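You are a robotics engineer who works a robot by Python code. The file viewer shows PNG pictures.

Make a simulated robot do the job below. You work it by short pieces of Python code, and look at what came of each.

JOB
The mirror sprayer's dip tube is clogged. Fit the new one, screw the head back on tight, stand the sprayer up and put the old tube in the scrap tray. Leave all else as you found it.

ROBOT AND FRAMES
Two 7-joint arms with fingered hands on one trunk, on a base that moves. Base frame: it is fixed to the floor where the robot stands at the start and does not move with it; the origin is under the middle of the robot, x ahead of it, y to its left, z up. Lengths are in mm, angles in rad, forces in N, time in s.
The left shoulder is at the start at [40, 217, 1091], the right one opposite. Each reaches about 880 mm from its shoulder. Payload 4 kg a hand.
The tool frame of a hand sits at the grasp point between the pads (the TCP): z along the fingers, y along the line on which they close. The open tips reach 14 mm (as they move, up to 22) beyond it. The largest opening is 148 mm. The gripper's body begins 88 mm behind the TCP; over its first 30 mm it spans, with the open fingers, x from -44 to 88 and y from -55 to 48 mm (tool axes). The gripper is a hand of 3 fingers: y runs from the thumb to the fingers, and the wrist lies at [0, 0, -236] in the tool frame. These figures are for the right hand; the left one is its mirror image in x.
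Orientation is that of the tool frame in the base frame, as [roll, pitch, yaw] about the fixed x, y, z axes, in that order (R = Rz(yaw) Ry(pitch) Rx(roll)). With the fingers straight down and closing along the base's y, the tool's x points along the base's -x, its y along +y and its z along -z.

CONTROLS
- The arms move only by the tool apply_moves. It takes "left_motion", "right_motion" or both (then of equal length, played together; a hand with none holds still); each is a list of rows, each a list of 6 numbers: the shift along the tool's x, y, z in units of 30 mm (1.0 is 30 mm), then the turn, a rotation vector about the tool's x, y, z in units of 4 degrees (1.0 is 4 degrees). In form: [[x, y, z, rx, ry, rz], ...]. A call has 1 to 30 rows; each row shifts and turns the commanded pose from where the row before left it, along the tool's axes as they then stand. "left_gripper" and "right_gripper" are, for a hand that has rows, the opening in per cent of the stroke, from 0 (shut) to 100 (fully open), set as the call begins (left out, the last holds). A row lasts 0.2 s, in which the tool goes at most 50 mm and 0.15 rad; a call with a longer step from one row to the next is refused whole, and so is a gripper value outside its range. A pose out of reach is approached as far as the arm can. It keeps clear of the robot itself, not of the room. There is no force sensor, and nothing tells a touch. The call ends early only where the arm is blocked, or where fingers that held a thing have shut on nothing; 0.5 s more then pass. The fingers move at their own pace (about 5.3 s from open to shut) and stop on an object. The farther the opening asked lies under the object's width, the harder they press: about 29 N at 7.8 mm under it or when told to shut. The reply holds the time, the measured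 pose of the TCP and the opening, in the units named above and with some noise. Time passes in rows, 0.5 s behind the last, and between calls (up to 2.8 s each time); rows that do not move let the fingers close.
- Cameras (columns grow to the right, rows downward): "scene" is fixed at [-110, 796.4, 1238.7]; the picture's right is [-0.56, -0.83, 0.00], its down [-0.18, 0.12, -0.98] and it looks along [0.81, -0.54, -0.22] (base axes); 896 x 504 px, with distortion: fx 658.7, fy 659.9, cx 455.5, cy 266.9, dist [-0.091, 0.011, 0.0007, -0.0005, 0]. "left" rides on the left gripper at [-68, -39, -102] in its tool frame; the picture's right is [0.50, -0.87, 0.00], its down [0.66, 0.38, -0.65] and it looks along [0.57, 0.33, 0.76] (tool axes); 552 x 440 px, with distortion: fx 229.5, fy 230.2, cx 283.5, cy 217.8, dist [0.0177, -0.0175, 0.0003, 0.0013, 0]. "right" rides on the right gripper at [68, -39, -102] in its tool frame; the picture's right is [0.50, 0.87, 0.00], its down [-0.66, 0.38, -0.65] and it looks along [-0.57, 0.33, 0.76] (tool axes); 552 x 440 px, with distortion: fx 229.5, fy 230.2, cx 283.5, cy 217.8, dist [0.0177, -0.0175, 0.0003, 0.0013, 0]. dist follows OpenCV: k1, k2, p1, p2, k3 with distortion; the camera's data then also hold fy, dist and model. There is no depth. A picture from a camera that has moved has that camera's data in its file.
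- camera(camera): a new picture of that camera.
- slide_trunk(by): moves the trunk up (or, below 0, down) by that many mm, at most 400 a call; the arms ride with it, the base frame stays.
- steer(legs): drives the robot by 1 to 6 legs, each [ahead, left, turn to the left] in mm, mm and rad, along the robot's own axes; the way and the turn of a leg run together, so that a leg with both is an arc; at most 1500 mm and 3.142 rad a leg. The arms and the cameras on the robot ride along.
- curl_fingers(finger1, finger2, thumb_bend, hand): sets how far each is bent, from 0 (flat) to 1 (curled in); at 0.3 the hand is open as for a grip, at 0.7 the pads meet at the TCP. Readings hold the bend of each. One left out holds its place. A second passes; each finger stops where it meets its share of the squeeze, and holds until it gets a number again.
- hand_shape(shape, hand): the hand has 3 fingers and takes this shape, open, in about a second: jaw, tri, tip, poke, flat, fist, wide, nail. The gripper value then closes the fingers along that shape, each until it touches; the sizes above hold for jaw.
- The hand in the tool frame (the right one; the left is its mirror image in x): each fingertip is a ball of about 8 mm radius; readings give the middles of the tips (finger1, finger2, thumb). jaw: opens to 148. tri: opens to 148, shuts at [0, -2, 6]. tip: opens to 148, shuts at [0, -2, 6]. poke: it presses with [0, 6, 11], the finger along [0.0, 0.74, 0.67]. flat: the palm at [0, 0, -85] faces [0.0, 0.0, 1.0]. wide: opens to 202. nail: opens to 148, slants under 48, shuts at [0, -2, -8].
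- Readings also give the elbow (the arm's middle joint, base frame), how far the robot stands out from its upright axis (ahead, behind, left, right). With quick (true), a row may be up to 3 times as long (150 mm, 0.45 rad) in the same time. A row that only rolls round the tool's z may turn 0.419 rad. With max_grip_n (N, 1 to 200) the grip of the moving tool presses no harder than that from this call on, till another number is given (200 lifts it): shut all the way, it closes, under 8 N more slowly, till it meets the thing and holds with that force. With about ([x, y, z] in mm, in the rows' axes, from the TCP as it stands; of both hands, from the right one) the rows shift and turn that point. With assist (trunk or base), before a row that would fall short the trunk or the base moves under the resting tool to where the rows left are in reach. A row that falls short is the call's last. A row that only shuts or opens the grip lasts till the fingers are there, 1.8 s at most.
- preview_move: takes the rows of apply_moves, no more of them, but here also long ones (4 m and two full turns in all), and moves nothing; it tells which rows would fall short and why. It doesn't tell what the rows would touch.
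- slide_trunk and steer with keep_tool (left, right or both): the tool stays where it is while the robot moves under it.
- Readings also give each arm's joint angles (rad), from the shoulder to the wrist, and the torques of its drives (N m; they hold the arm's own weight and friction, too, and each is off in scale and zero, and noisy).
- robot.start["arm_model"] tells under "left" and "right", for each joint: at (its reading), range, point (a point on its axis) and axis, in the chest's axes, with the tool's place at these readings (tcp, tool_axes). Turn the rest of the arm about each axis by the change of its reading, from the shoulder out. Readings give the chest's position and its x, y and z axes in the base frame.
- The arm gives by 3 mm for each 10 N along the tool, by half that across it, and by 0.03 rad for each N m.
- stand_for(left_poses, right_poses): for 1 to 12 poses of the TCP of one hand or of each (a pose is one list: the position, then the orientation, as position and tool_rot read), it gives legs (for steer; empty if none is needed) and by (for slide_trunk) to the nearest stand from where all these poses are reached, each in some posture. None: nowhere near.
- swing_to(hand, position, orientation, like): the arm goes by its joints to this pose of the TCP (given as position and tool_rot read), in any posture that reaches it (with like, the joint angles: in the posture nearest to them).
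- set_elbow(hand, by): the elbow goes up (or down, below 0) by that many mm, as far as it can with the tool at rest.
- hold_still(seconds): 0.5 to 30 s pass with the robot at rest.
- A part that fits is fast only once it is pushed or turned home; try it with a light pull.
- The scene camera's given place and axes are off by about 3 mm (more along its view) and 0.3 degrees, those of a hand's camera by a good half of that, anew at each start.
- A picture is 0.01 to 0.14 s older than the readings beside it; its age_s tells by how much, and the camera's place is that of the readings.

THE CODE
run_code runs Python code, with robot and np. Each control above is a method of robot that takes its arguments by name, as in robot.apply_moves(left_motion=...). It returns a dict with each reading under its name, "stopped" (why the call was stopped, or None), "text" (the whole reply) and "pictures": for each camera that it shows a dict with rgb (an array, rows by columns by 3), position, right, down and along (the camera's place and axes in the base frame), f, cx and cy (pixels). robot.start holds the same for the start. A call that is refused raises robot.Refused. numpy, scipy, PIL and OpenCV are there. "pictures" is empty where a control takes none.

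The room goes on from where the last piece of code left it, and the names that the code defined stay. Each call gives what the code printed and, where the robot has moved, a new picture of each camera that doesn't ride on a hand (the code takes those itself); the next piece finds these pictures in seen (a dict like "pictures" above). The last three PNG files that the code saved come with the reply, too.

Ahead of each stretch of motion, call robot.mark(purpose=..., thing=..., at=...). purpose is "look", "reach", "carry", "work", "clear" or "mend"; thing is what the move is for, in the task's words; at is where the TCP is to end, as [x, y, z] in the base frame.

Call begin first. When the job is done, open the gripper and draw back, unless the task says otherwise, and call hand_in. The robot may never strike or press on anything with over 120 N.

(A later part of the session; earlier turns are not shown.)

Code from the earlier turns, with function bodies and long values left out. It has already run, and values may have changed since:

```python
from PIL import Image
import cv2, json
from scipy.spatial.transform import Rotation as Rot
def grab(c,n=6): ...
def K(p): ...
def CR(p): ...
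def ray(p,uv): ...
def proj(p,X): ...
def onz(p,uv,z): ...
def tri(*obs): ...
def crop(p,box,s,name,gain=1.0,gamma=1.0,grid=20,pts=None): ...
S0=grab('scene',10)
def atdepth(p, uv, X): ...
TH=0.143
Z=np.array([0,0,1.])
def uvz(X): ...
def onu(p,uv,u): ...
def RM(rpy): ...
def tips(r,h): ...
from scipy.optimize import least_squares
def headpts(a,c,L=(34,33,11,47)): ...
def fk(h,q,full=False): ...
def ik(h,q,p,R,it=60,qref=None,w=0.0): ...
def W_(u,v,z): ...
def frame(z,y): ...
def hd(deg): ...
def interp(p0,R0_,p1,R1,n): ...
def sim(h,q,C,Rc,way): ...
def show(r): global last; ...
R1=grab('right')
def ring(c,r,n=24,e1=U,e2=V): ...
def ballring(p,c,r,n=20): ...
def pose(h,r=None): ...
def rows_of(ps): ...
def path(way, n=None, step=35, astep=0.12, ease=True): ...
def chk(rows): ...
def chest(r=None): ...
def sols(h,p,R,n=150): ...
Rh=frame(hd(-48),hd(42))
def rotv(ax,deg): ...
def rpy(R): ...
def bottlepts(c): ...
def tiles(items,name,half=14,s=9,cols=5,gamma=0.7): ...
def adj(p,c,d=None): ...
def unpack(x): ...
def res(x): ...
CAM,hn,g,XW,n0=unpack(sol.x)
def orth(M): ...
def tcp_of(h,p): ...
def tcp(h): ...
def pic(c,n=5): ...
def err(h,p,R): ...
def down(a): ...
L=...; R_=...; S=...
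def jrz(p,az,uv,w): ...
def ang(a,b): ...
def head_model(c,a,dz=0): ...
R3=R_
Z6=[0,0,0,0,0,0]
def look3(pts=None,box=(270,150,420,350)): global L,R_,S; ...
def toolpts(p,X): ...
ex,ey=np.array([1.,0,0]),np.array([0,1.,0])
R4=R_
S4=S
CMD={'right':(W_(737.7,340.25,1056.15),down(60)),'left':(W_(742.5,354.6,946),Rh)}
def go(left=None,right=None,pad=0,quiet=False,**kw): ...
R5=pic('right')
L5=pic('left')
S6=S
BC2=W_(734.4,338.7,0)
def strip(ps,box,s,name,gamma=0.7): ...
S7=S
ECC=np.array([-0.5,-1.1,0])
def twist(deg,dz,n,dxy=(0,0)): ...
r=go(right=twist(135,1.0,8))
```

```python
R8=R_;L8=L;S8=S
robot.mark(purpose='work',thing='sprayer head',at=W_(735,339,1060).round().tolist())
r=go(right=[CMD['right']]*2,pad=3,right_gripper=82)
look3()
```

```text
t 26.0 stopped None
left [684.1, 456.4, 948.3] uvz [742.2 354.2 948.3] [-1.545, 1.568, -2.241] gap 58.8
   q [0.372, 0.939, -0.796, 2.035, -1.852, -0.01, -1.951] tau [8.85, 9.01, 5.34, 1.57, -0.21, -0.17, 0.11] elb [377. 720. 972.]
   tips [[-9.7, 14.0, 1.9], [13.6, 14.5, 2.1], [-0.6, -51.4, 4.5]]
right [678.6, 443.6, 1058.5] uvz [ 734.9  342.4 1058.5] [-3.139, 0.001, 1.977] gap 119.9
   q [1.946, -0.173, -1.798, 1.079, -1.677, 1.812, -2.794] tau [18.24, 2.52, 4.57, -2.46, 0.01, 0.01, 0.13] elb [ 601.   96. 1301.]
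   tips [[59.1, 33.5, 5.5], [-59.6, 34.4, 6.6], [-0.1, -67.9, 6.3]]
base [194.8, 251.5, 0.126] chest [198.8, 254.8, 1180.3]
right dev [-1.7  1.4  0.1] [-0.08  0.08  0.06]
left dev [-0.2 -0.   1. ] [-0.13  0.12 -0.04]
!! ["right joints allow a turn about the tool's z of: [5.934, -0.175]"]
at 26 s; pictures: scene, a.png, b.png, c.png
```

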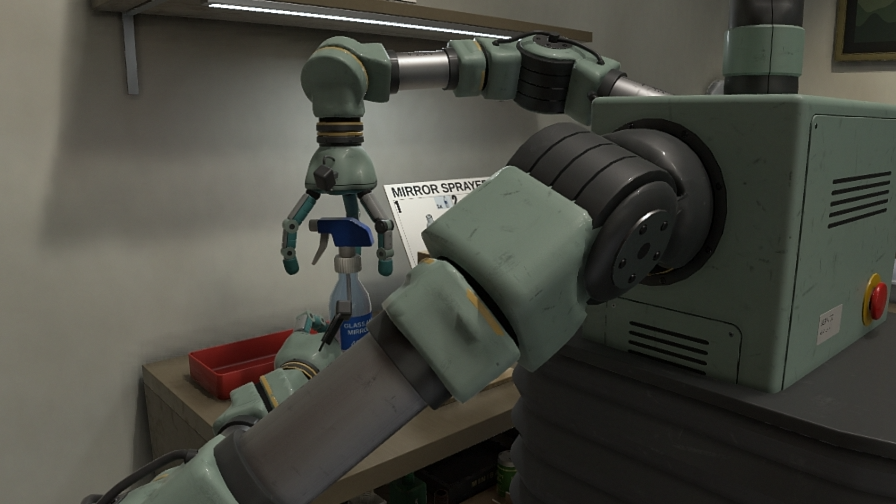

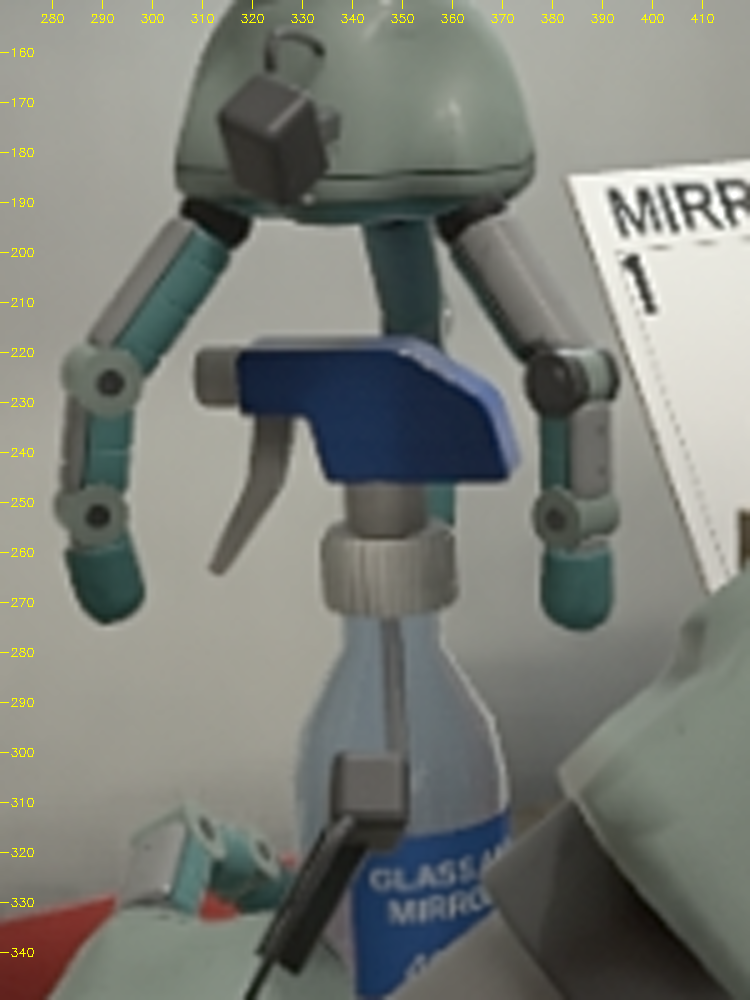

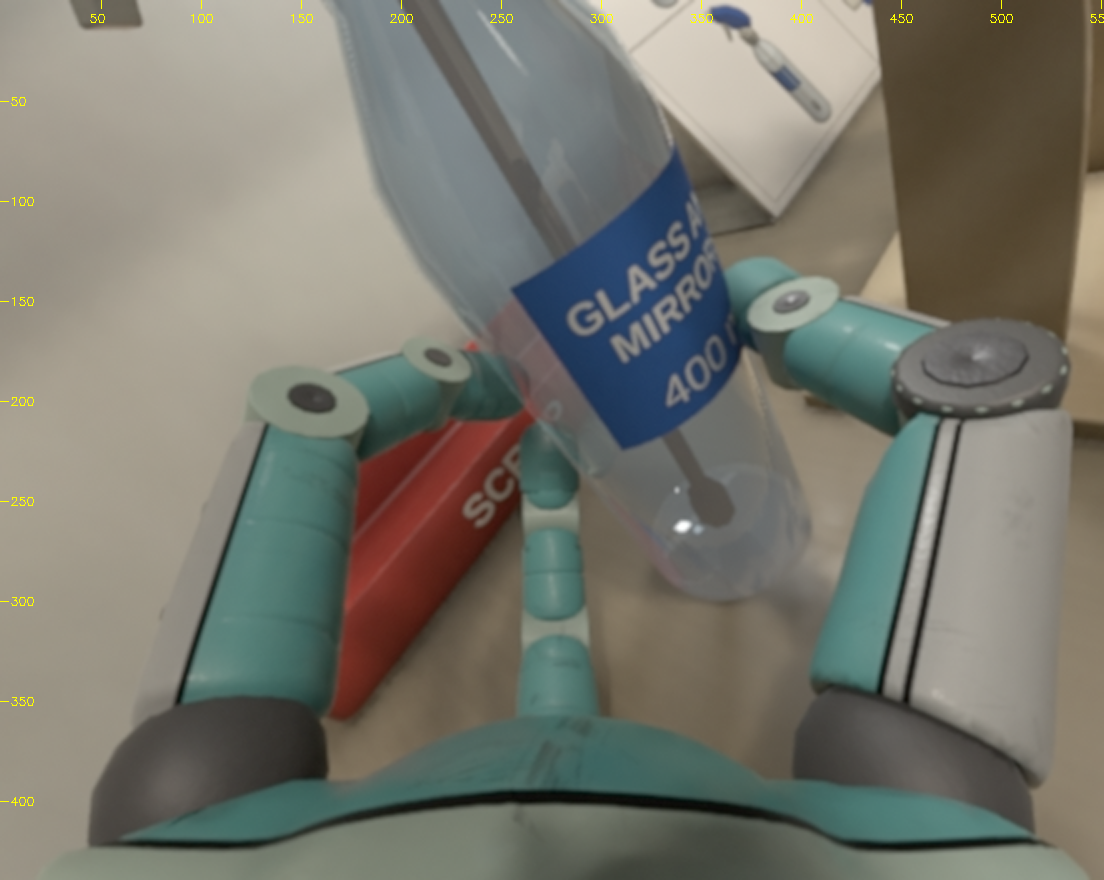

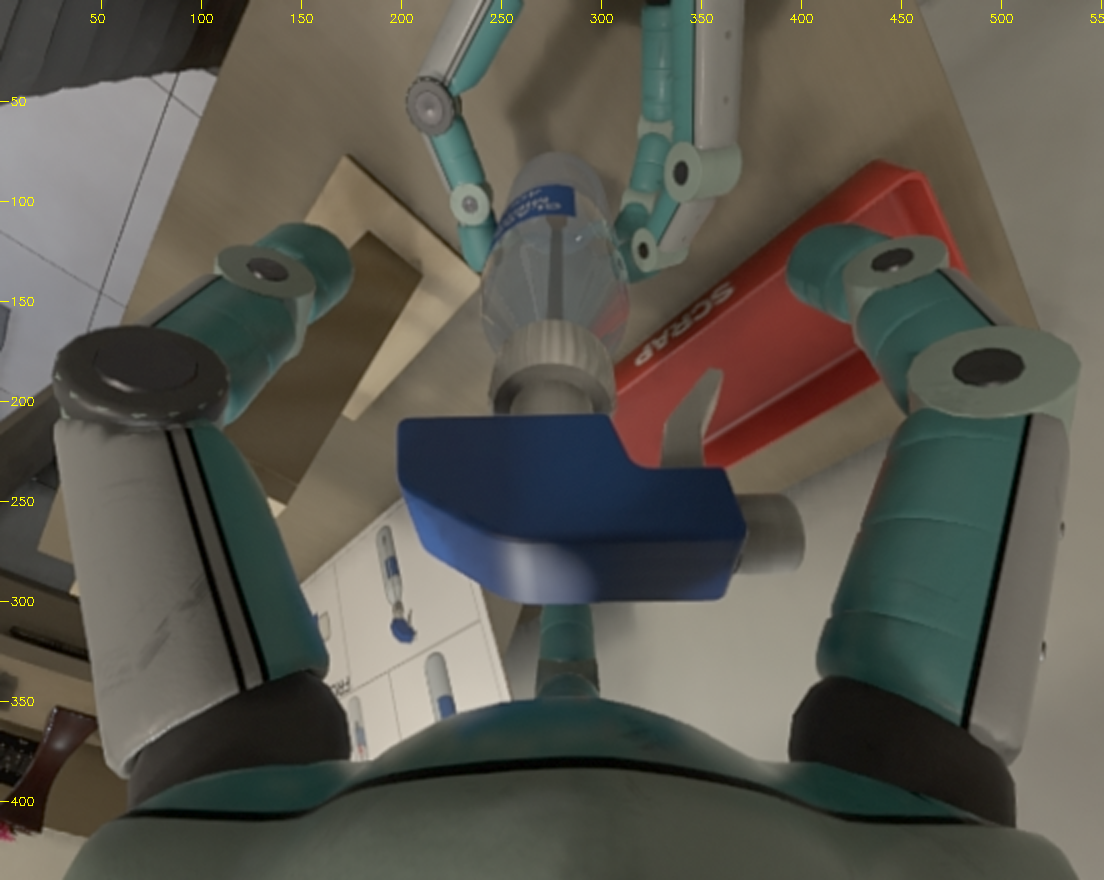

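```python
from scipy.spatial import ConvexHull
def bluecont(p,c,rad):
    s=4; a=cv2.GaussianBlur(p['rgb'].astype(np.float32),(0,0),0.5)
    u,v=proj(p,c)[0]; x0,y0=max(int(u-rad),0),max(int(v-rad),0); a=cv2.resize(a[y0:int(v+rad),x0:int(u+rad)],None,fx=s,fy=s,interpolation=cv2.INTER_LINEAR)
    r_,g_,b_=a[...,0],a[...,1],a[...,2]
    m=((b_>1.28*r_+3)&(b_>1.17*g_+2)).astype(np.uint8); m=cv2.morphologyEx(m,cv2.MORPH_OPEN,np.ones((7,7)))
    n,lab=cv2.connectedComponents(m); l=lab[int((v-y0)*s),int((u-x0)*s)]
    if l==0: l=1+np.argmax(np.bincount(lab.ravel())[1:])
    cs=max(cv2.findContours((lab==l).astype(np.uint8),cv2.RETR_EXTERNAL,cv2.CHAIN_APPROX_NONE)[0],key=len)[:,0]
    teal=cv2.dilate(((g_>1.25*r_)&(g_>0.85*b_)).astype(np.uint8),np.ones((15,15)))
    cs=cs[teal[cs[:,1],cs[:,0]]==0]; cs=cs[::max(1,len(cs)//150)]
    return (cs+.5)/s-.5+[x0,y0]
def sd(poly,Q):
    e=ConvexHull(poly).equations; return (Q@e[:,:2].T+e[:,2]).max(1)
HP0=np.array([-33.5,25.2,13,17,43,35,58.8,-8,59.8,-28,46.5,11]) # profile, z from the collar's middle
def hparts(c,R,hp):
    r0,z0,f0,f1,z1,n,z2n,t0,z2,r1,z3,w=hp
    A=[(r0,z0),(f0,z0),(f1,z1),(f1,z2),(t0,z2),(r1,z3)];B_=[(0,z1),(n,z1),(n,z2n),(0,z2)]
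    return [np.array([c+R@np.array([x,y,z]) for x,z in P_ for y in (w,-w)]) for P_ in (A,B_)]
def hpose(x): return W_(*x[:3]),Rot.from_rotvec(np.radians(W_(x[4],x[5],0))).as_matrix()@rotv(Z,x[3]+np.degrees(TH))
def hres(x,hp,data): 
    return np.concatenate([np.min([sd(proj(p,A),Q) for A in hparts(*hpose(x),hp)],0) for p,Q in data])
def fixpose(p,h,P_,R):
    # put a hand picture at a better known tool pose
    q=dict(p); p0,R0_=p['tcp']; D=R@R0_.T; q['position']=P_+D@(p['position']-p0); q['right'],q['down'],q['along']=CR(p)@D.T; q['tcp']=(P_,R); return q
hc=W_(737,340.5,1096)
R4f=fixpose(R4,'right',W_(737.9,340,1056),down(60)); R3f=fixpose(R3,'right',W_(736,339.5,1146.7),down(60))
S0c=adj(S0,CAM['scene']); R1c=adj(R1,CAM['right'],hn['R1'])
d0=[(S0c,bluecont(S0c,hc,40)),(R3f,bluecont(R3f,hc,70)),(R1c,bluecont(R1c,hc,45))]; d1=[(R4f,bluecont(R4f,hc,120)),(S4,bluecont(S4,hc,40))]
def f(x): return np.r_[hres(np.r_[x[:2],1050.4,x[2],0,0],x[6:],d0),hres(np.r_[x[3:5],1050.4,x[5],0,0],x[6:],d1),(x[6:]-HP0)/2,(x[3:5]-[736.5,340.5])/0.2]
s_=least_squares(f,np.r_[737,340.7,90,736.5,340.5,90,HP0],loss='cauchy',f_scale=1); print(s_.x,np.median(np.abs(s_.fun))); HP=s_.x[6:]
def fithead(pics,x0,tilt=(0,0),st_=0.3):
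    c=W_(x0[0],x0[1],x0[2]+46); data=[(p,bluecont(p,c,p['f']*62/np.linalg.norm(p['position']-c))) for p in pics]
    s=least_squares(lambda x:np.r_[hres(x,HP,data),(x[4:]-tilt)/st_],np.r_[x0,tilt],loss='soft_l1',f_scale=1)
    s=least_squares(lambda x:np.r_[hres(x,HP,data),np.tile((x[4:]-tilt)/st_/3,9)],s.x,loss='cauchy',f_scale=1)
    print('head',s.x.round(2),'med',np.median(np.abs(s.fun)).round(2)); return s.x
R9=R_;L9=L;S9=S
x=fithead([R9,S9],[734,338,1053,45]); print('tcp',uvz(R9['tcp'][0]),'cmd',uvz(CMD['right'][0]))
c,Rr=hpose(x); pts=np.vstack(hparts(c,Rr,HP)+[ring(c+Z*z,17.8) for z in (-11,11)])
crop(R9,(190,130,420,320),5,'a.png',gamma=0.7,grid=10,pts=proj(R9,pts))
crop(S9,(300,205,385,290),8,'b.png',gamma=0.7,grid=10,pts=proj(S9,pts))
```

```text
[737.119 340.67   89.791 734.203 340.48   89.681 -34.52   25.38   11.03   17.408  43.408  35.11   57.807  -8.21   58.274 -28.653  45.888  10.9  ] 0.4031205562505047
head [ 730.42  338.59 1053.02   46.4    -0.29    1.73] med 0.55
tcp [ 733.603  341.885 1059.329] cmd [ 735.95  340.72 1058.85]
at 26 s; pictures: a.png, b.png
```

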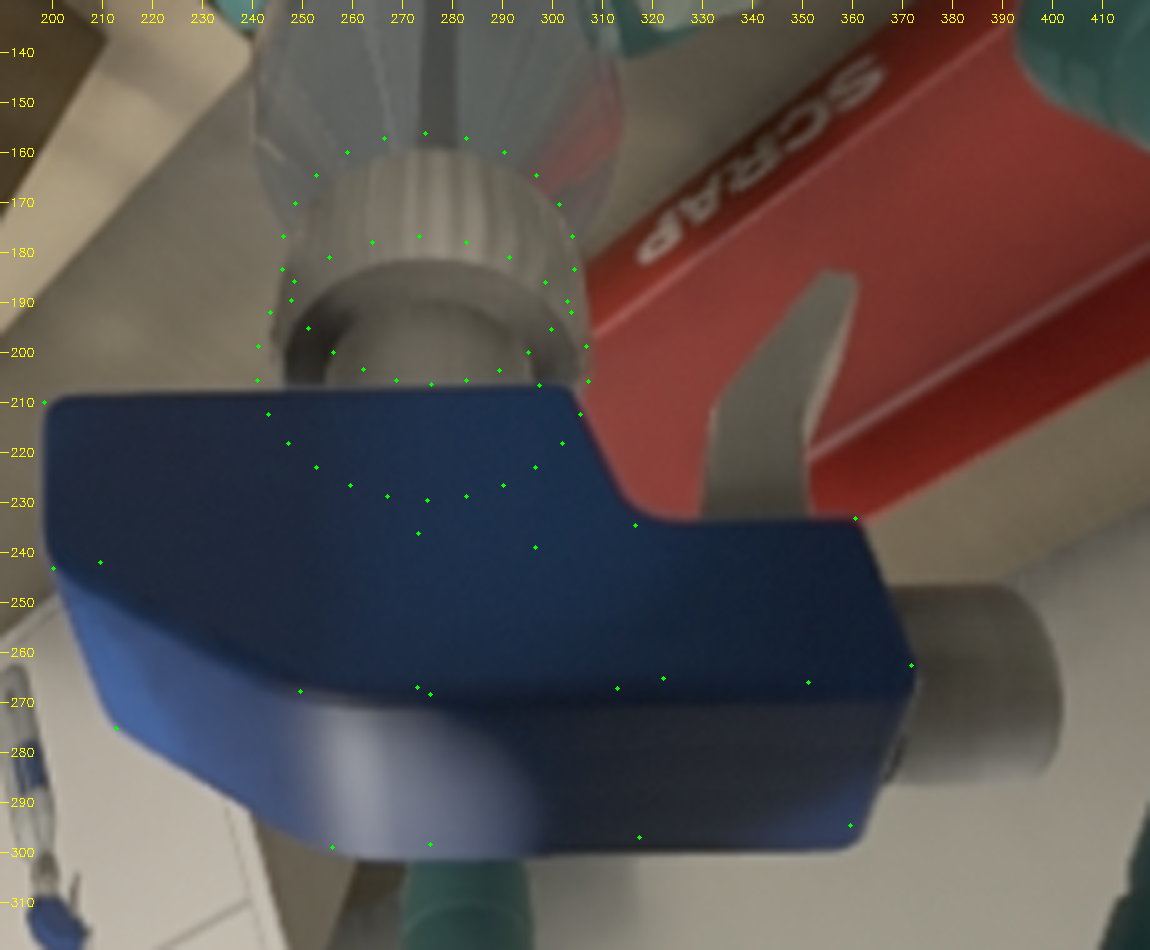

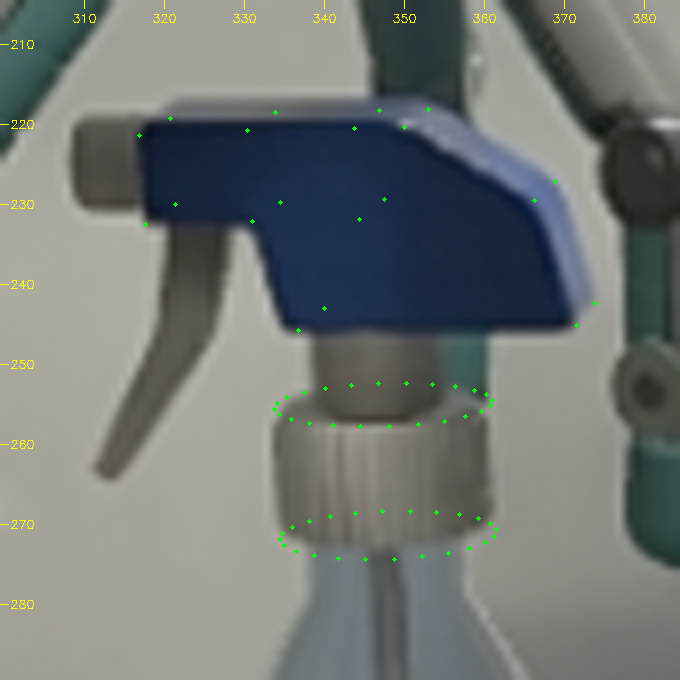

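```python
def yawof(R): y=uvz(R[:,1]); return np.degrees(np.arctan2(y[1],y[0]))
def spin(deg,pend,lift=10,n=None):
    p,R=CMD['right']; n=n or int(np.ceil(abs(deg)/23))+1; w=np.ones(n); w[0]=w[-1]=0.5
    t=np.r_[0,np.cumsum(w)]/w.sum()
    return [(p+(pend-p)*min(1,x*3)+Z*lift*min(1,np.sin(np.pi*x)*3.5),rotv(Z,deg*x)@R) for x in t]
ps=spin(-300,W_(733.5,337.2,1058.3)); print(chk(rows_of(ps)))
robot.mark(purpose='reach',thing='sprayer head',at=ps[-1][0].round().tolist())
r=go(right=ps)
look3()
def collarview(p,name='a.png',z=(-5,17)):
    pts=toolpts(p,np.vstack([ring([0,0,zz],17.5,36,ex,ey) for zz in z]))
    crop(p,(190,130,400,300),5,name,gamma=0.7,grid=10,pts=proj(p,pts))
collarview(R_,'c.png')
```

```text
(15, np.float64(6.1), np.float64(0.374))
Traceback (most recent call last):
  File "code26", line 9, in <module>
    r=go(right=ps)
  File "code21", line 9, in go
    r=robot.apply_moves(**kw)
Refused: row 1 steps farther than a row can; nothing moved
at 26 s; pictures: scene
```

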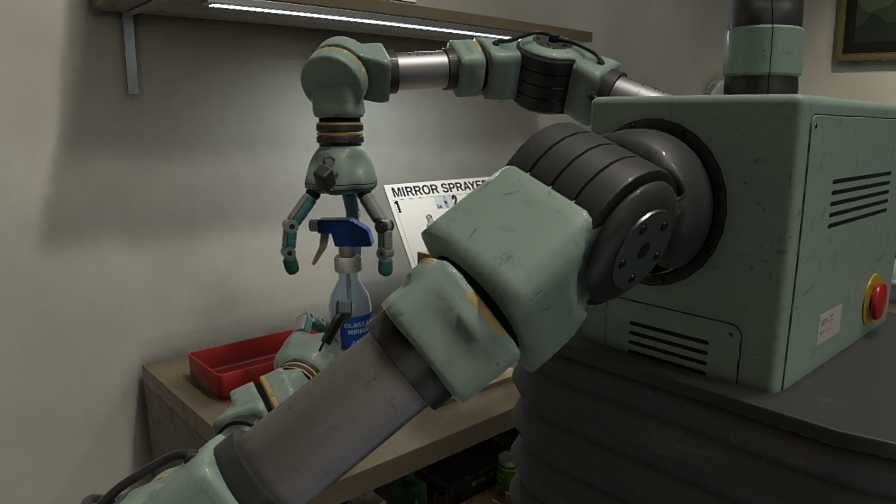

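```python
def spin(deg,pend,lift=6):
    p,R=CMD['right']; s=np.sign(deg); n=int(np.ceil((abs(deg)-16)/23))
    return [(p,R)]+[(pend+Z*lift,rotv(Z,a)@R) for a in np.linspace(8*s,deg-8*s,n+1)]+[(pend,rotv(Z,deg)@R)]
def collarview(p,name='a.png',z=(-5,17)):
    pts=toolpts(p,np.vstack([ring([0,0,zz],17.5,36,ex,ey) for zz in z]))
    crop(p,(190,130,400,300),5,name,gamma=0.7,grid=10,pts=proj(p,pts))
ps=spin(-300,W_(733.5,337.2,1058.3)); print(chk(rows_of(ps)))
robot.mark(purpose='reach',thing='sprayer head',at=ps[-1][0].round().tolist())
r=go(right=ps)
look3()
collarview(R_,'c.png')
```

```text
(15, np.float64(6.9), np.float64(0.381))
t 29.4 stopped None
left [684.2, 456.5, 948.3] uvz [742.3 354.3 948.3] [-1.63, 1.566, -2.328] gap 58.5
   q [0.375, 0.942, -0.803, 2.033, -1.85, -0.017, -1.95] tau [8.68, 9.19, 5.31, 1.63, -0.17, -0.16, 0.1] elb [379. 722. 972.]
   tips [[-9.7, 14.0, 1.9], [13.6, 14.5, 2.1], [-0.6, -51.4, 4.5]]
right [677.6, 437.3, 1059.4] uvz [ 733.   336.3 1059.4] [-3.14, -0.002, 3.02] gap 119.9
   q [1.805, -0.141, -1.543, 1.108, -2.053, 2.053, 2.395] tau [18.55, 1.52, 5.67, -0.45, -0.02, 0.1, 0.13] elb [ 612.   81. 1265.]
   tips [[59.1, 33.5, 5.5], [-59.6, 34.4, 6.6], [-0.1, -67.9, 6.3]]
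base [194.8, 251.5, 0.126] chest [198.7, 255.8, 1179.8]
right dev [-0.  -1.2  1.5] [-0.03  0.09 -0.17]
left dev [-0.1  0.1  1. ] [-0.16  0.18 -0.09]
!! ["right joints allow a turn about the tool's z of: [0.698, -5.411]"]
at 29 s; pictures: scene, a.png, b.png, c.png
```

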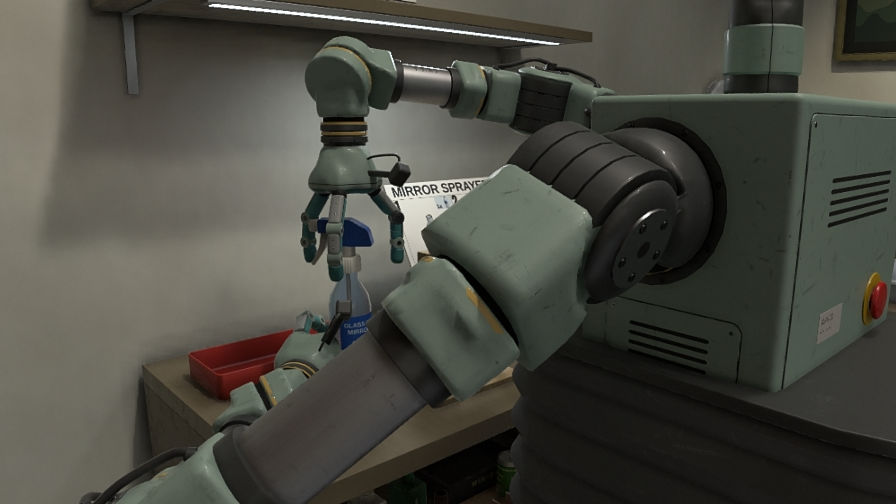

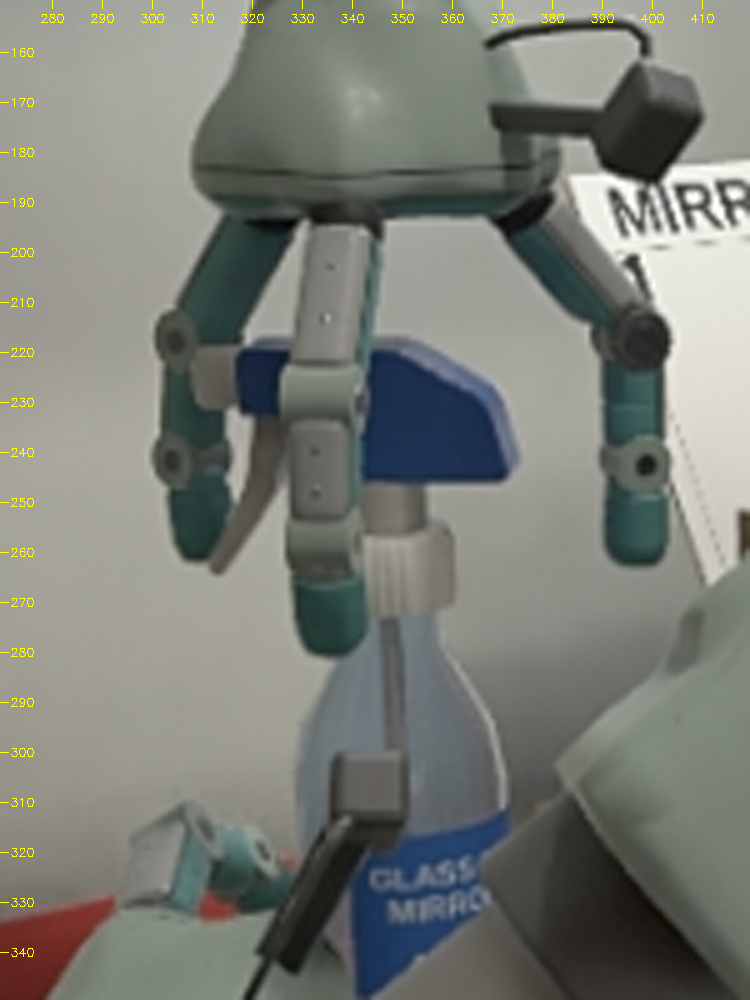

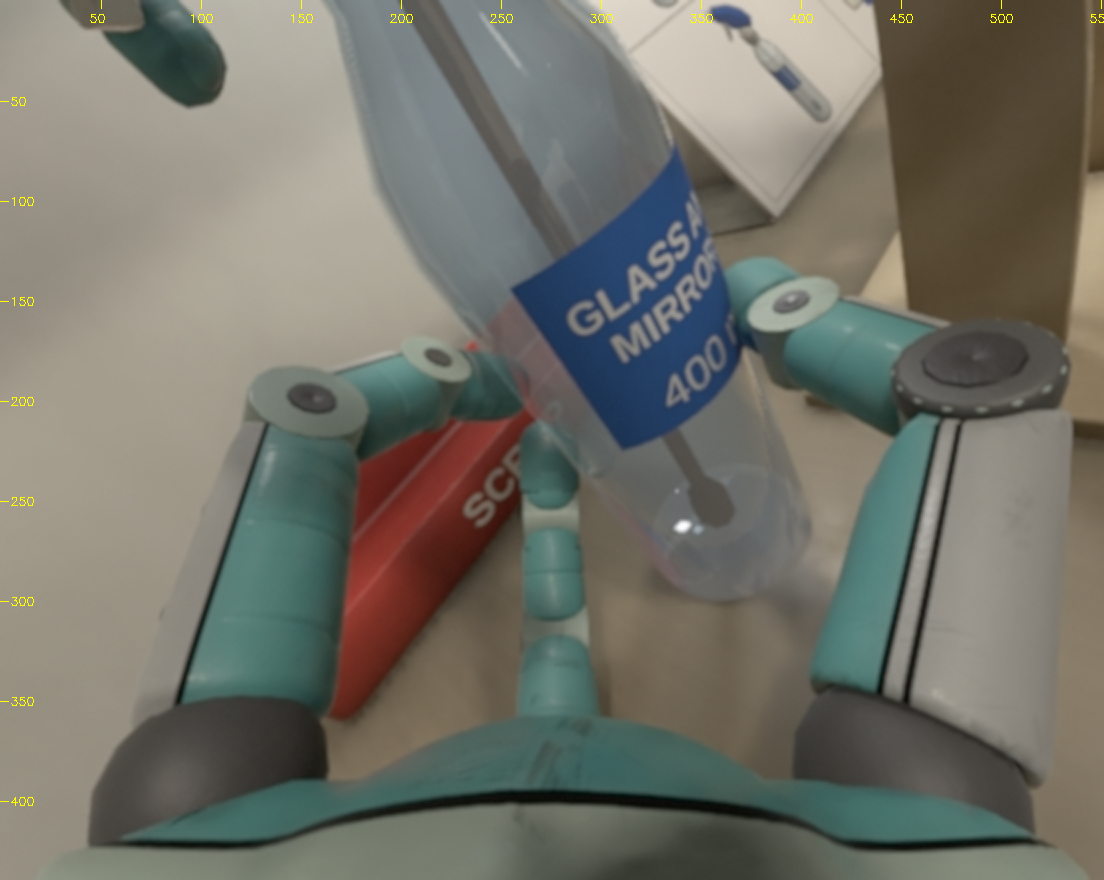

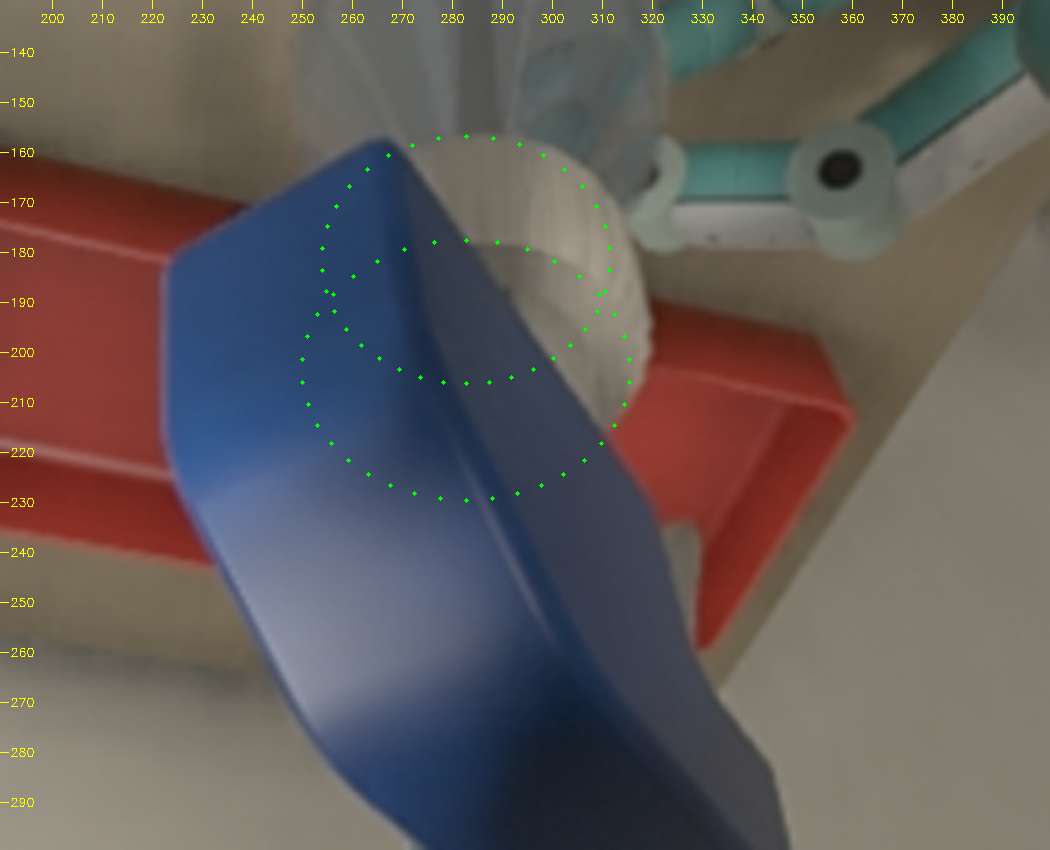

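```python
robot.mark(purpose='reach',thing='sprayer head',at=W_(733,339.6,1058).round().tolist())
r=go(right=twist(0,0,1,(-0.65,2.4)),pad=12,right_gripper=0)
R10=pic('right'); L10=pic('left')
if 30<r['right_finger_gap']<39:
    robot.mark(purpose='work',thing='sprayer head',at=W_(733,339,1060).round().tolist())
    r=go(right=twist(150,1.6,9))
look3()
strip([S0,S9,S],(310,210,385,325),6,'a.png')
Image.fromarray(np.vstack([np.hstack([R10['rgb'],L10['rgb']]),np.hstack([R_['rgb'],L['rgb']])]).astype(np.uint8)).save('b.png')
```

```text
t 32.5 stopped None
left [684.2, 456.8, 948.3] uvz [742.3 354.6 948.3] [-1.585, 1.566, -2.278] gap 58.5
   q [0.375, 0.942, -0.803, 2.033, -1.85, -0.017, -1.948] tau [9.43, 9.18, 4.52, 1.74, -0.12, -0.14, 0.11] elb [379. 722. 972.]
   tips [[-9.7, 14.0, 1.9], [13.6, 14.5, 2.1], [-0.6, -51.4, 4.5]]
right [675.5, 439.8, 1059.8] uvz [ 731.3  339.  1059.8] [-3.141, -0.002, 3.024] gap 39.7
   q [1.805, -0.147, -1.541, 1.107, -2.053, 2.051, 2.396] tau [18.97, 1.55, 5.02, -0.25, 0.09, 0.0, 0.12] elb [ 612.   84. 1264.]
   tips [[20.7, 12.0, 5.8], [-24.4, 14.5, 6.6], [-0.6, -29.4, 5.9]]
base [194.8, 251.5, 0.126] chest [198.6, 255.8, 1179.8]
right dev [-1.3 -0.7  0.9] [-0.04  0.11  0.03]
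left dev [-0.1  0.4  1. ] [-0.17  0.17  0.06]
!! ["right joints allow a turn about the tool's z of: [0.698, -5.411]"]
at 32 s; pictures: scene, c.png, a.png, b.png
```

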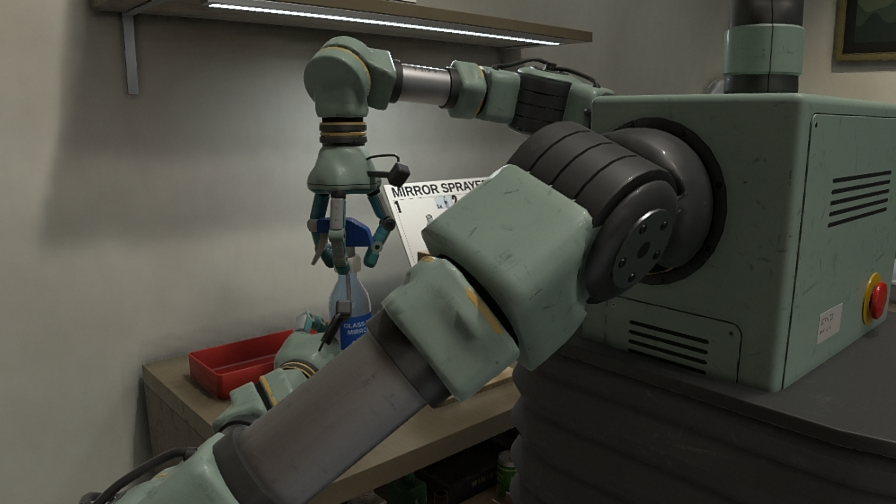

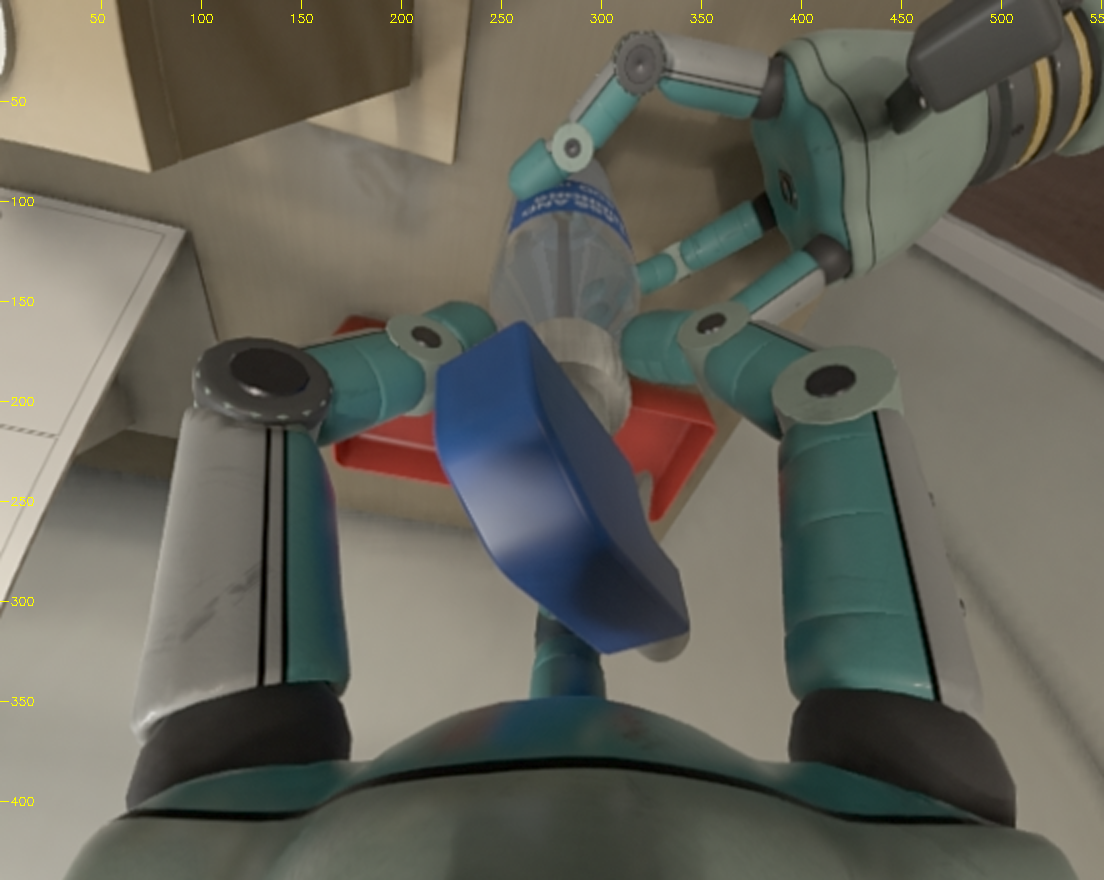

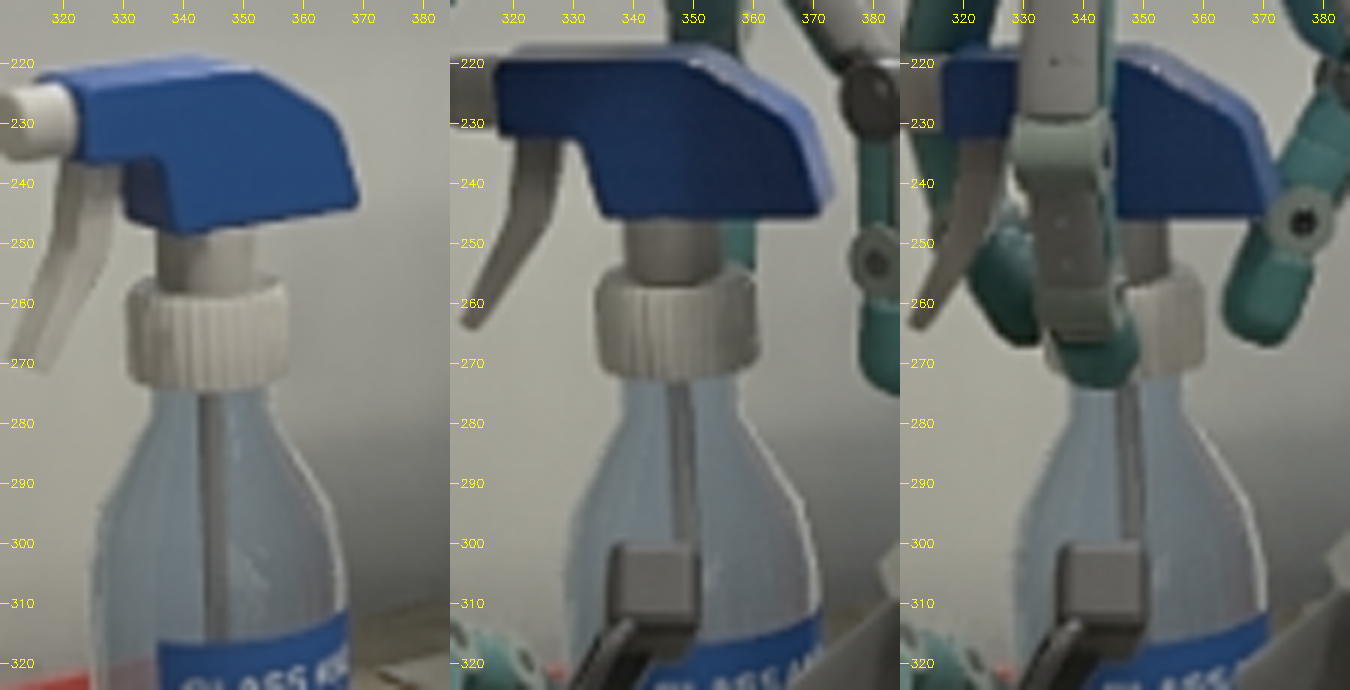

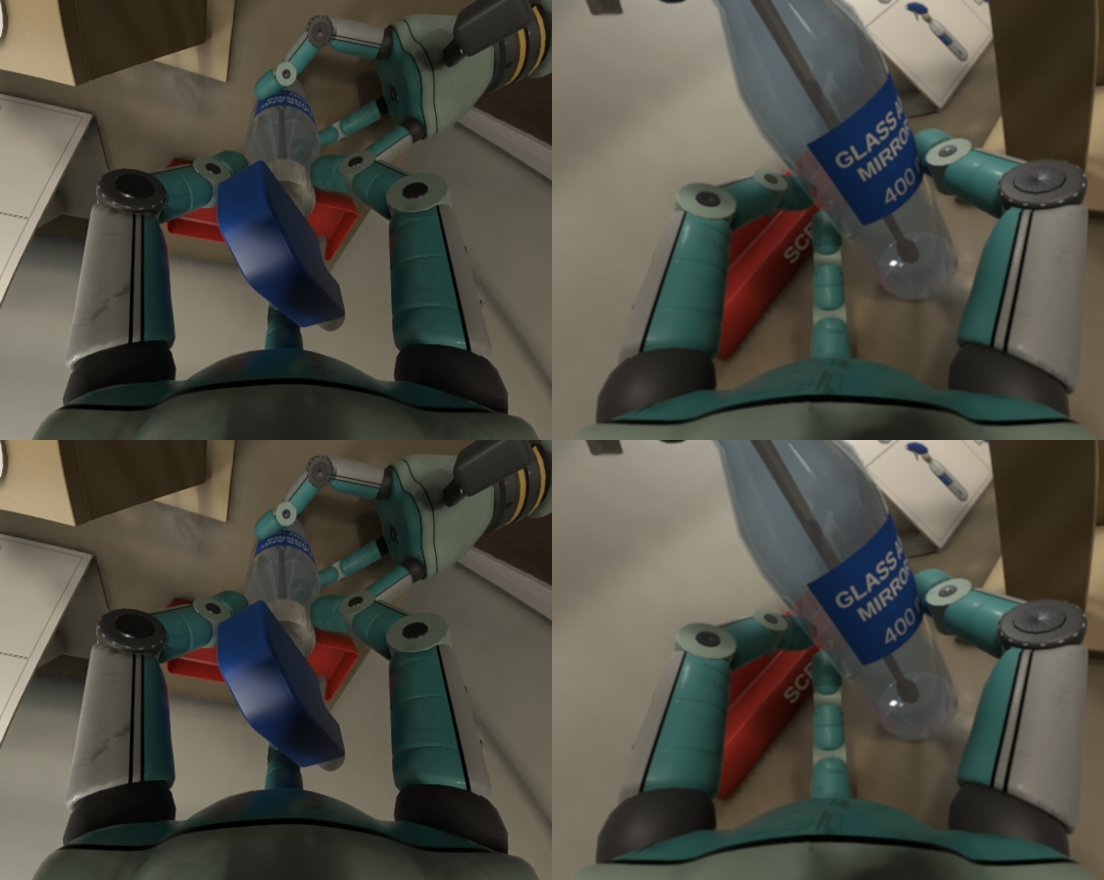

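```python
r=robot.hold_still(seconds=0.5); show(r)
R10=pic('right'); L10=pic('left')
if 30<r['right_finger_gap']<37.5:
    robot.mark(purpose='work',thing='sprayer head',at=W_(733,339,1060).round().tolist())
    r=go(right=twist(150,1.5,9))
look3()
strip([S0,S9,S],(310,210,385,325),6,'a.png')
Image.fromarray(np.vstack([np.hstack([R10['rgb'],L10['rgb']]),np.hstack([R_['rgb'],L['rgb']])]).astype(np.uint8)).save('b.png')
```

```text
t 33.0 stopped None
left [684.1, 456.6, 948.3] uvz [742.2 354.4 948.3] [-1.574, 1.568, -2.273] gap 58.6
   q [0.377, 0.942, -0.805, 2.033, -1.85, -0.019, -1.948] tau [9.37, 8.83, 4.93, 1.47, -0.23, -0.19, 0.14] elb [381. 723. 973.]
   tips [[-9.7, 14.0, 1.9], [13.6, 14.5, 2.1], [-0.6, -51.4, 4.5]]
right [675.6, 440.1, 1059.4] uvz [ 731.4  339.3 1059.4] [3.14, -0.002, 3.026] gap 34.2
   q [1.803, -0.145, -1.541, 1.108, -2.053, 2.049, 2.396] tau [19.26, 2.35, 5.16, 0.02, -0.11, 0.34, 0.2] elb [ 614.   83. 1263.]
   tips [[19.5, 11.1, 6.4], [-19.9, 11.3, 4.8], [0.8, -24.4, 4.8]]
base [194.8, 251.5, 0.126] chest [198.6, 255.9, 1179.7]
t 35.5 stopped None
left [684.6, 457.8, 947.7] uvz [742.9 355.6 947.7] [-0.247, 1.57, -0.943] gap 58.6
   q [0.37, 0.941, -0.794, 2.035, -1.852, -0.016, -1.953] tau [8.44, 8.42, 4.51, 1.67, -0.11, 0.13, 0.2] elb [378. 721. 971.]
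   tips [[-9.7, 14.0, 1.9], [13.6, 14.5, 2.1], [-0.6, -51.4, 4.5]]
right [677.3, 439.0, 1059.8] uvz [ 733.   338.  1059.8] [-3.141, -0.001, -0.642] gap 33.5
   q [1.902, -0.145, -1.71, 1.117, -1.796, 1.88, -0.162] tau [21.32, 2.73, 6.9, -1.68, 0.37, -0.09, 0.09] elb [ 604.   84. 1294.]
   tips [[17.4, 9.9, 5.3], [-20.0, 10.0, 5.0], [0.3, -23.2, 4.4]]
base [194.9, 251.5, 0.126] chest [199.1, 256.1, 1179.4]
right dev [-0.4  0.2 -0.2] [ 0.01  0.01 -0.01]
left dev [0.1 0.7 1.3] [-0.12 -0.08 -0.01]
!! ["right joints allow a turn about the tool's z of: [3.316, -2.793]"]
at 35 s; pictures: scene, c.png, a.png, b.png
```

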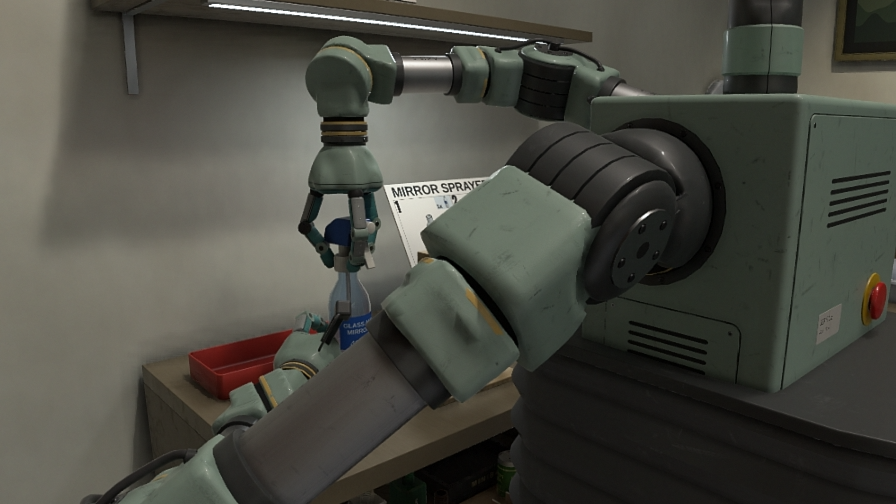

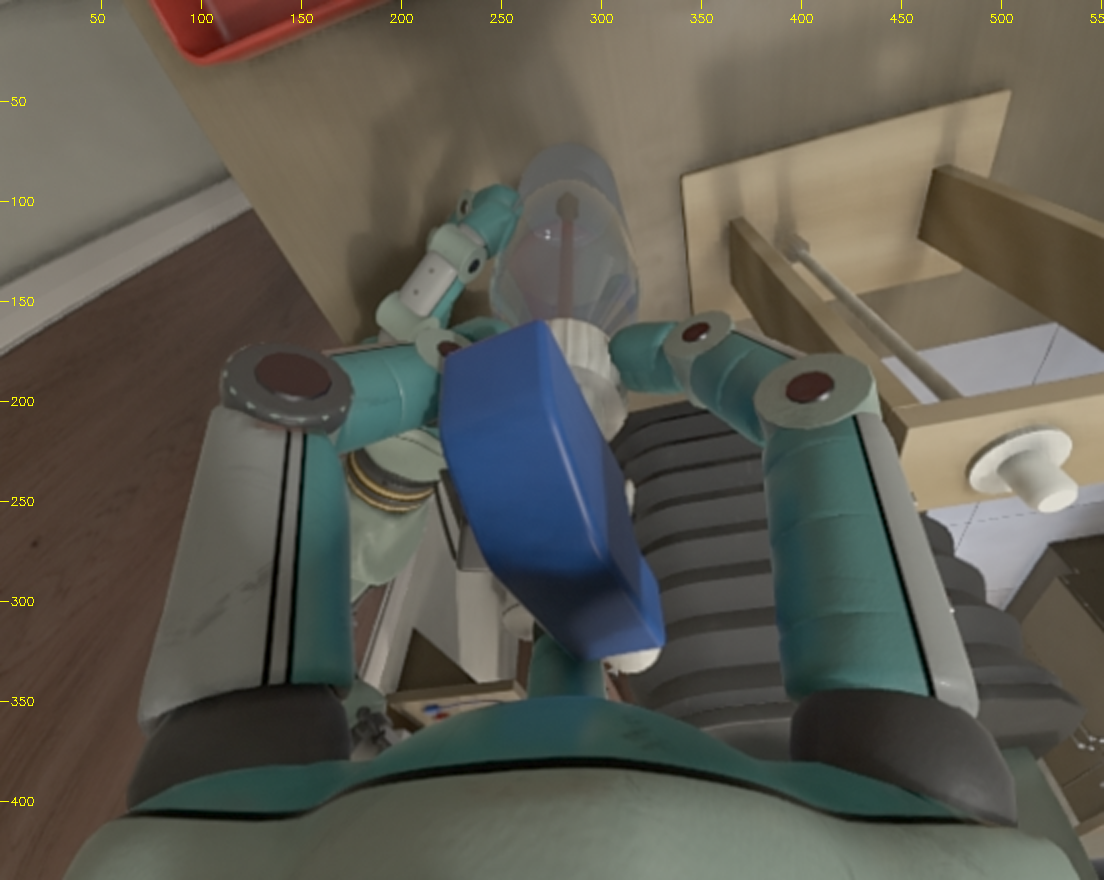

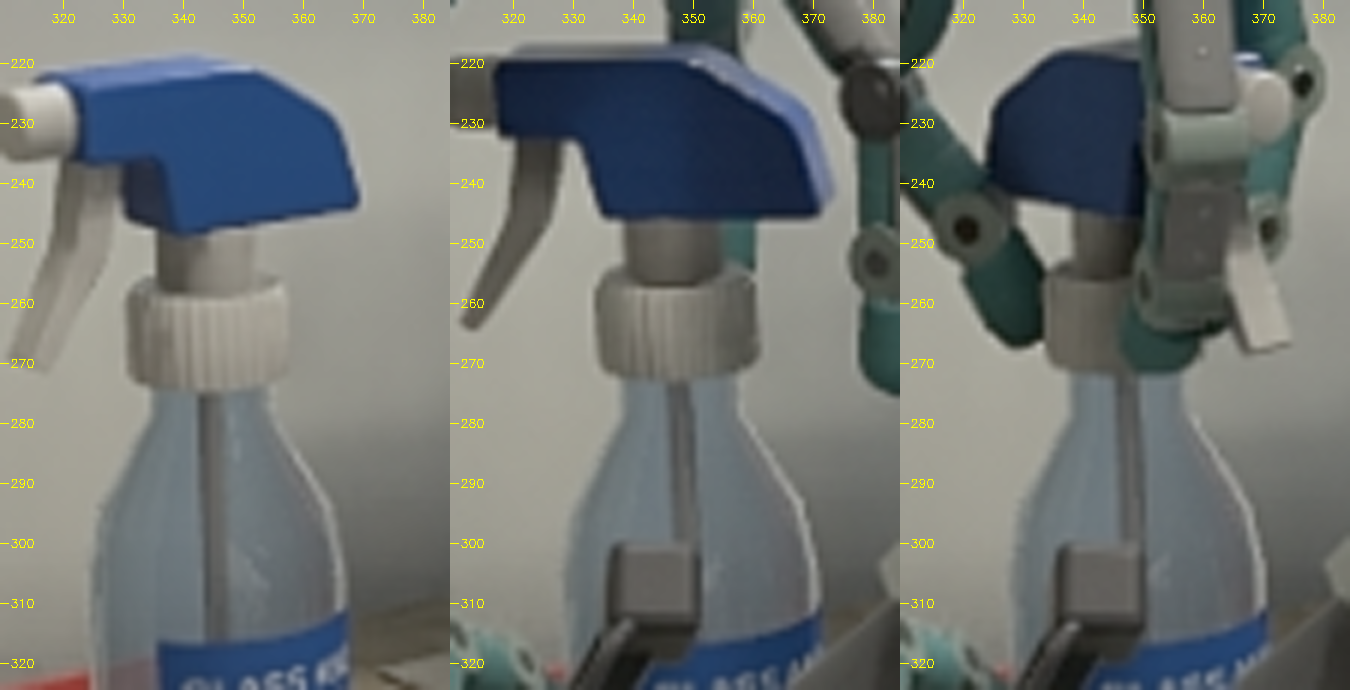

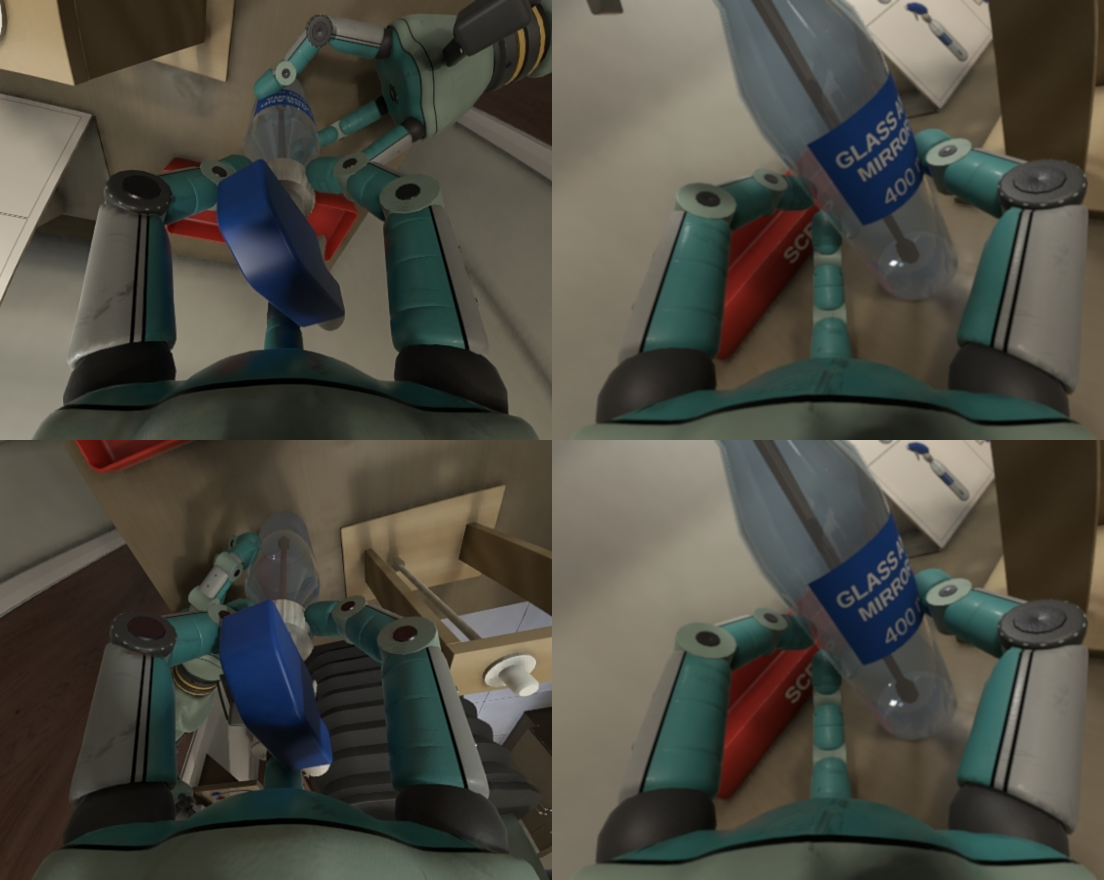

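```python
R11=R_;L11=L;S11=S
robot.mark(purpose='work',thing='sprayer head',at=W_(733,339,1062).round().tolist())
r=go(right=twist(150,2.0,9))
look3()
strip([S0,S11,S],(310,210,385,325),6,'a.png')
Image.fromarray(np.vstack([np.hstack([R11['rgb'],L11['rgb']]),np.hstack([R_['rgb'],L['rgb']])]).astype(np.uint8)).save('b.png')
```

```text
t 37.8 stopped None
left [684.9, 457.9, 947.4] uvz [743.2 355.6 947.4] [-1.328, 1.566, -2.021] gap 58.6
   q [0.368, 0.939, -0.791, 2.033, -1.852, -0.01, -1.953] tau [8.2, 8.3, 5.05, 1.65, -0.28, 0.16, 0.01] elb [377. 720. 969.]
   tips [[-9.7, 14.0, 1.9], [13.6, 14.5, 2.1], [-0.6, -51.4, 4.5]]
right [678.7, 441.3, 1059.9] uvz [ 734.7  340.1 1059.9] [3.141, -0.001, 1.976] gap 33.8
   q [1.96, -0.164, -1.813, 1.1, -1.651, 1.792, -2.777] tau [20.52, 3.91, 5.83, -2.59, -0.03, 0.02, 0.07] elb [ 599.   87. 1308.]
   tips [[17.6, 9.6, 4.9], [-19.0, 12.1, 5.7], [0.3, -23.2, 4.4]]
base [194.8, 251.5, 0.126] chest [199.0, 256.1, 1179.4]
right dev [ 0.1  0.9 -1.9] [ 0.08  0.04 -0.04]
left dev [0.3 0.8 1.2] [-0.17  0.22  0.1 ]
!! ["right joints allow a turn about the tool's z of: [5.934, -0.175]"]
at 38 s; pictures: scene, c.png, a.png, b.png
```

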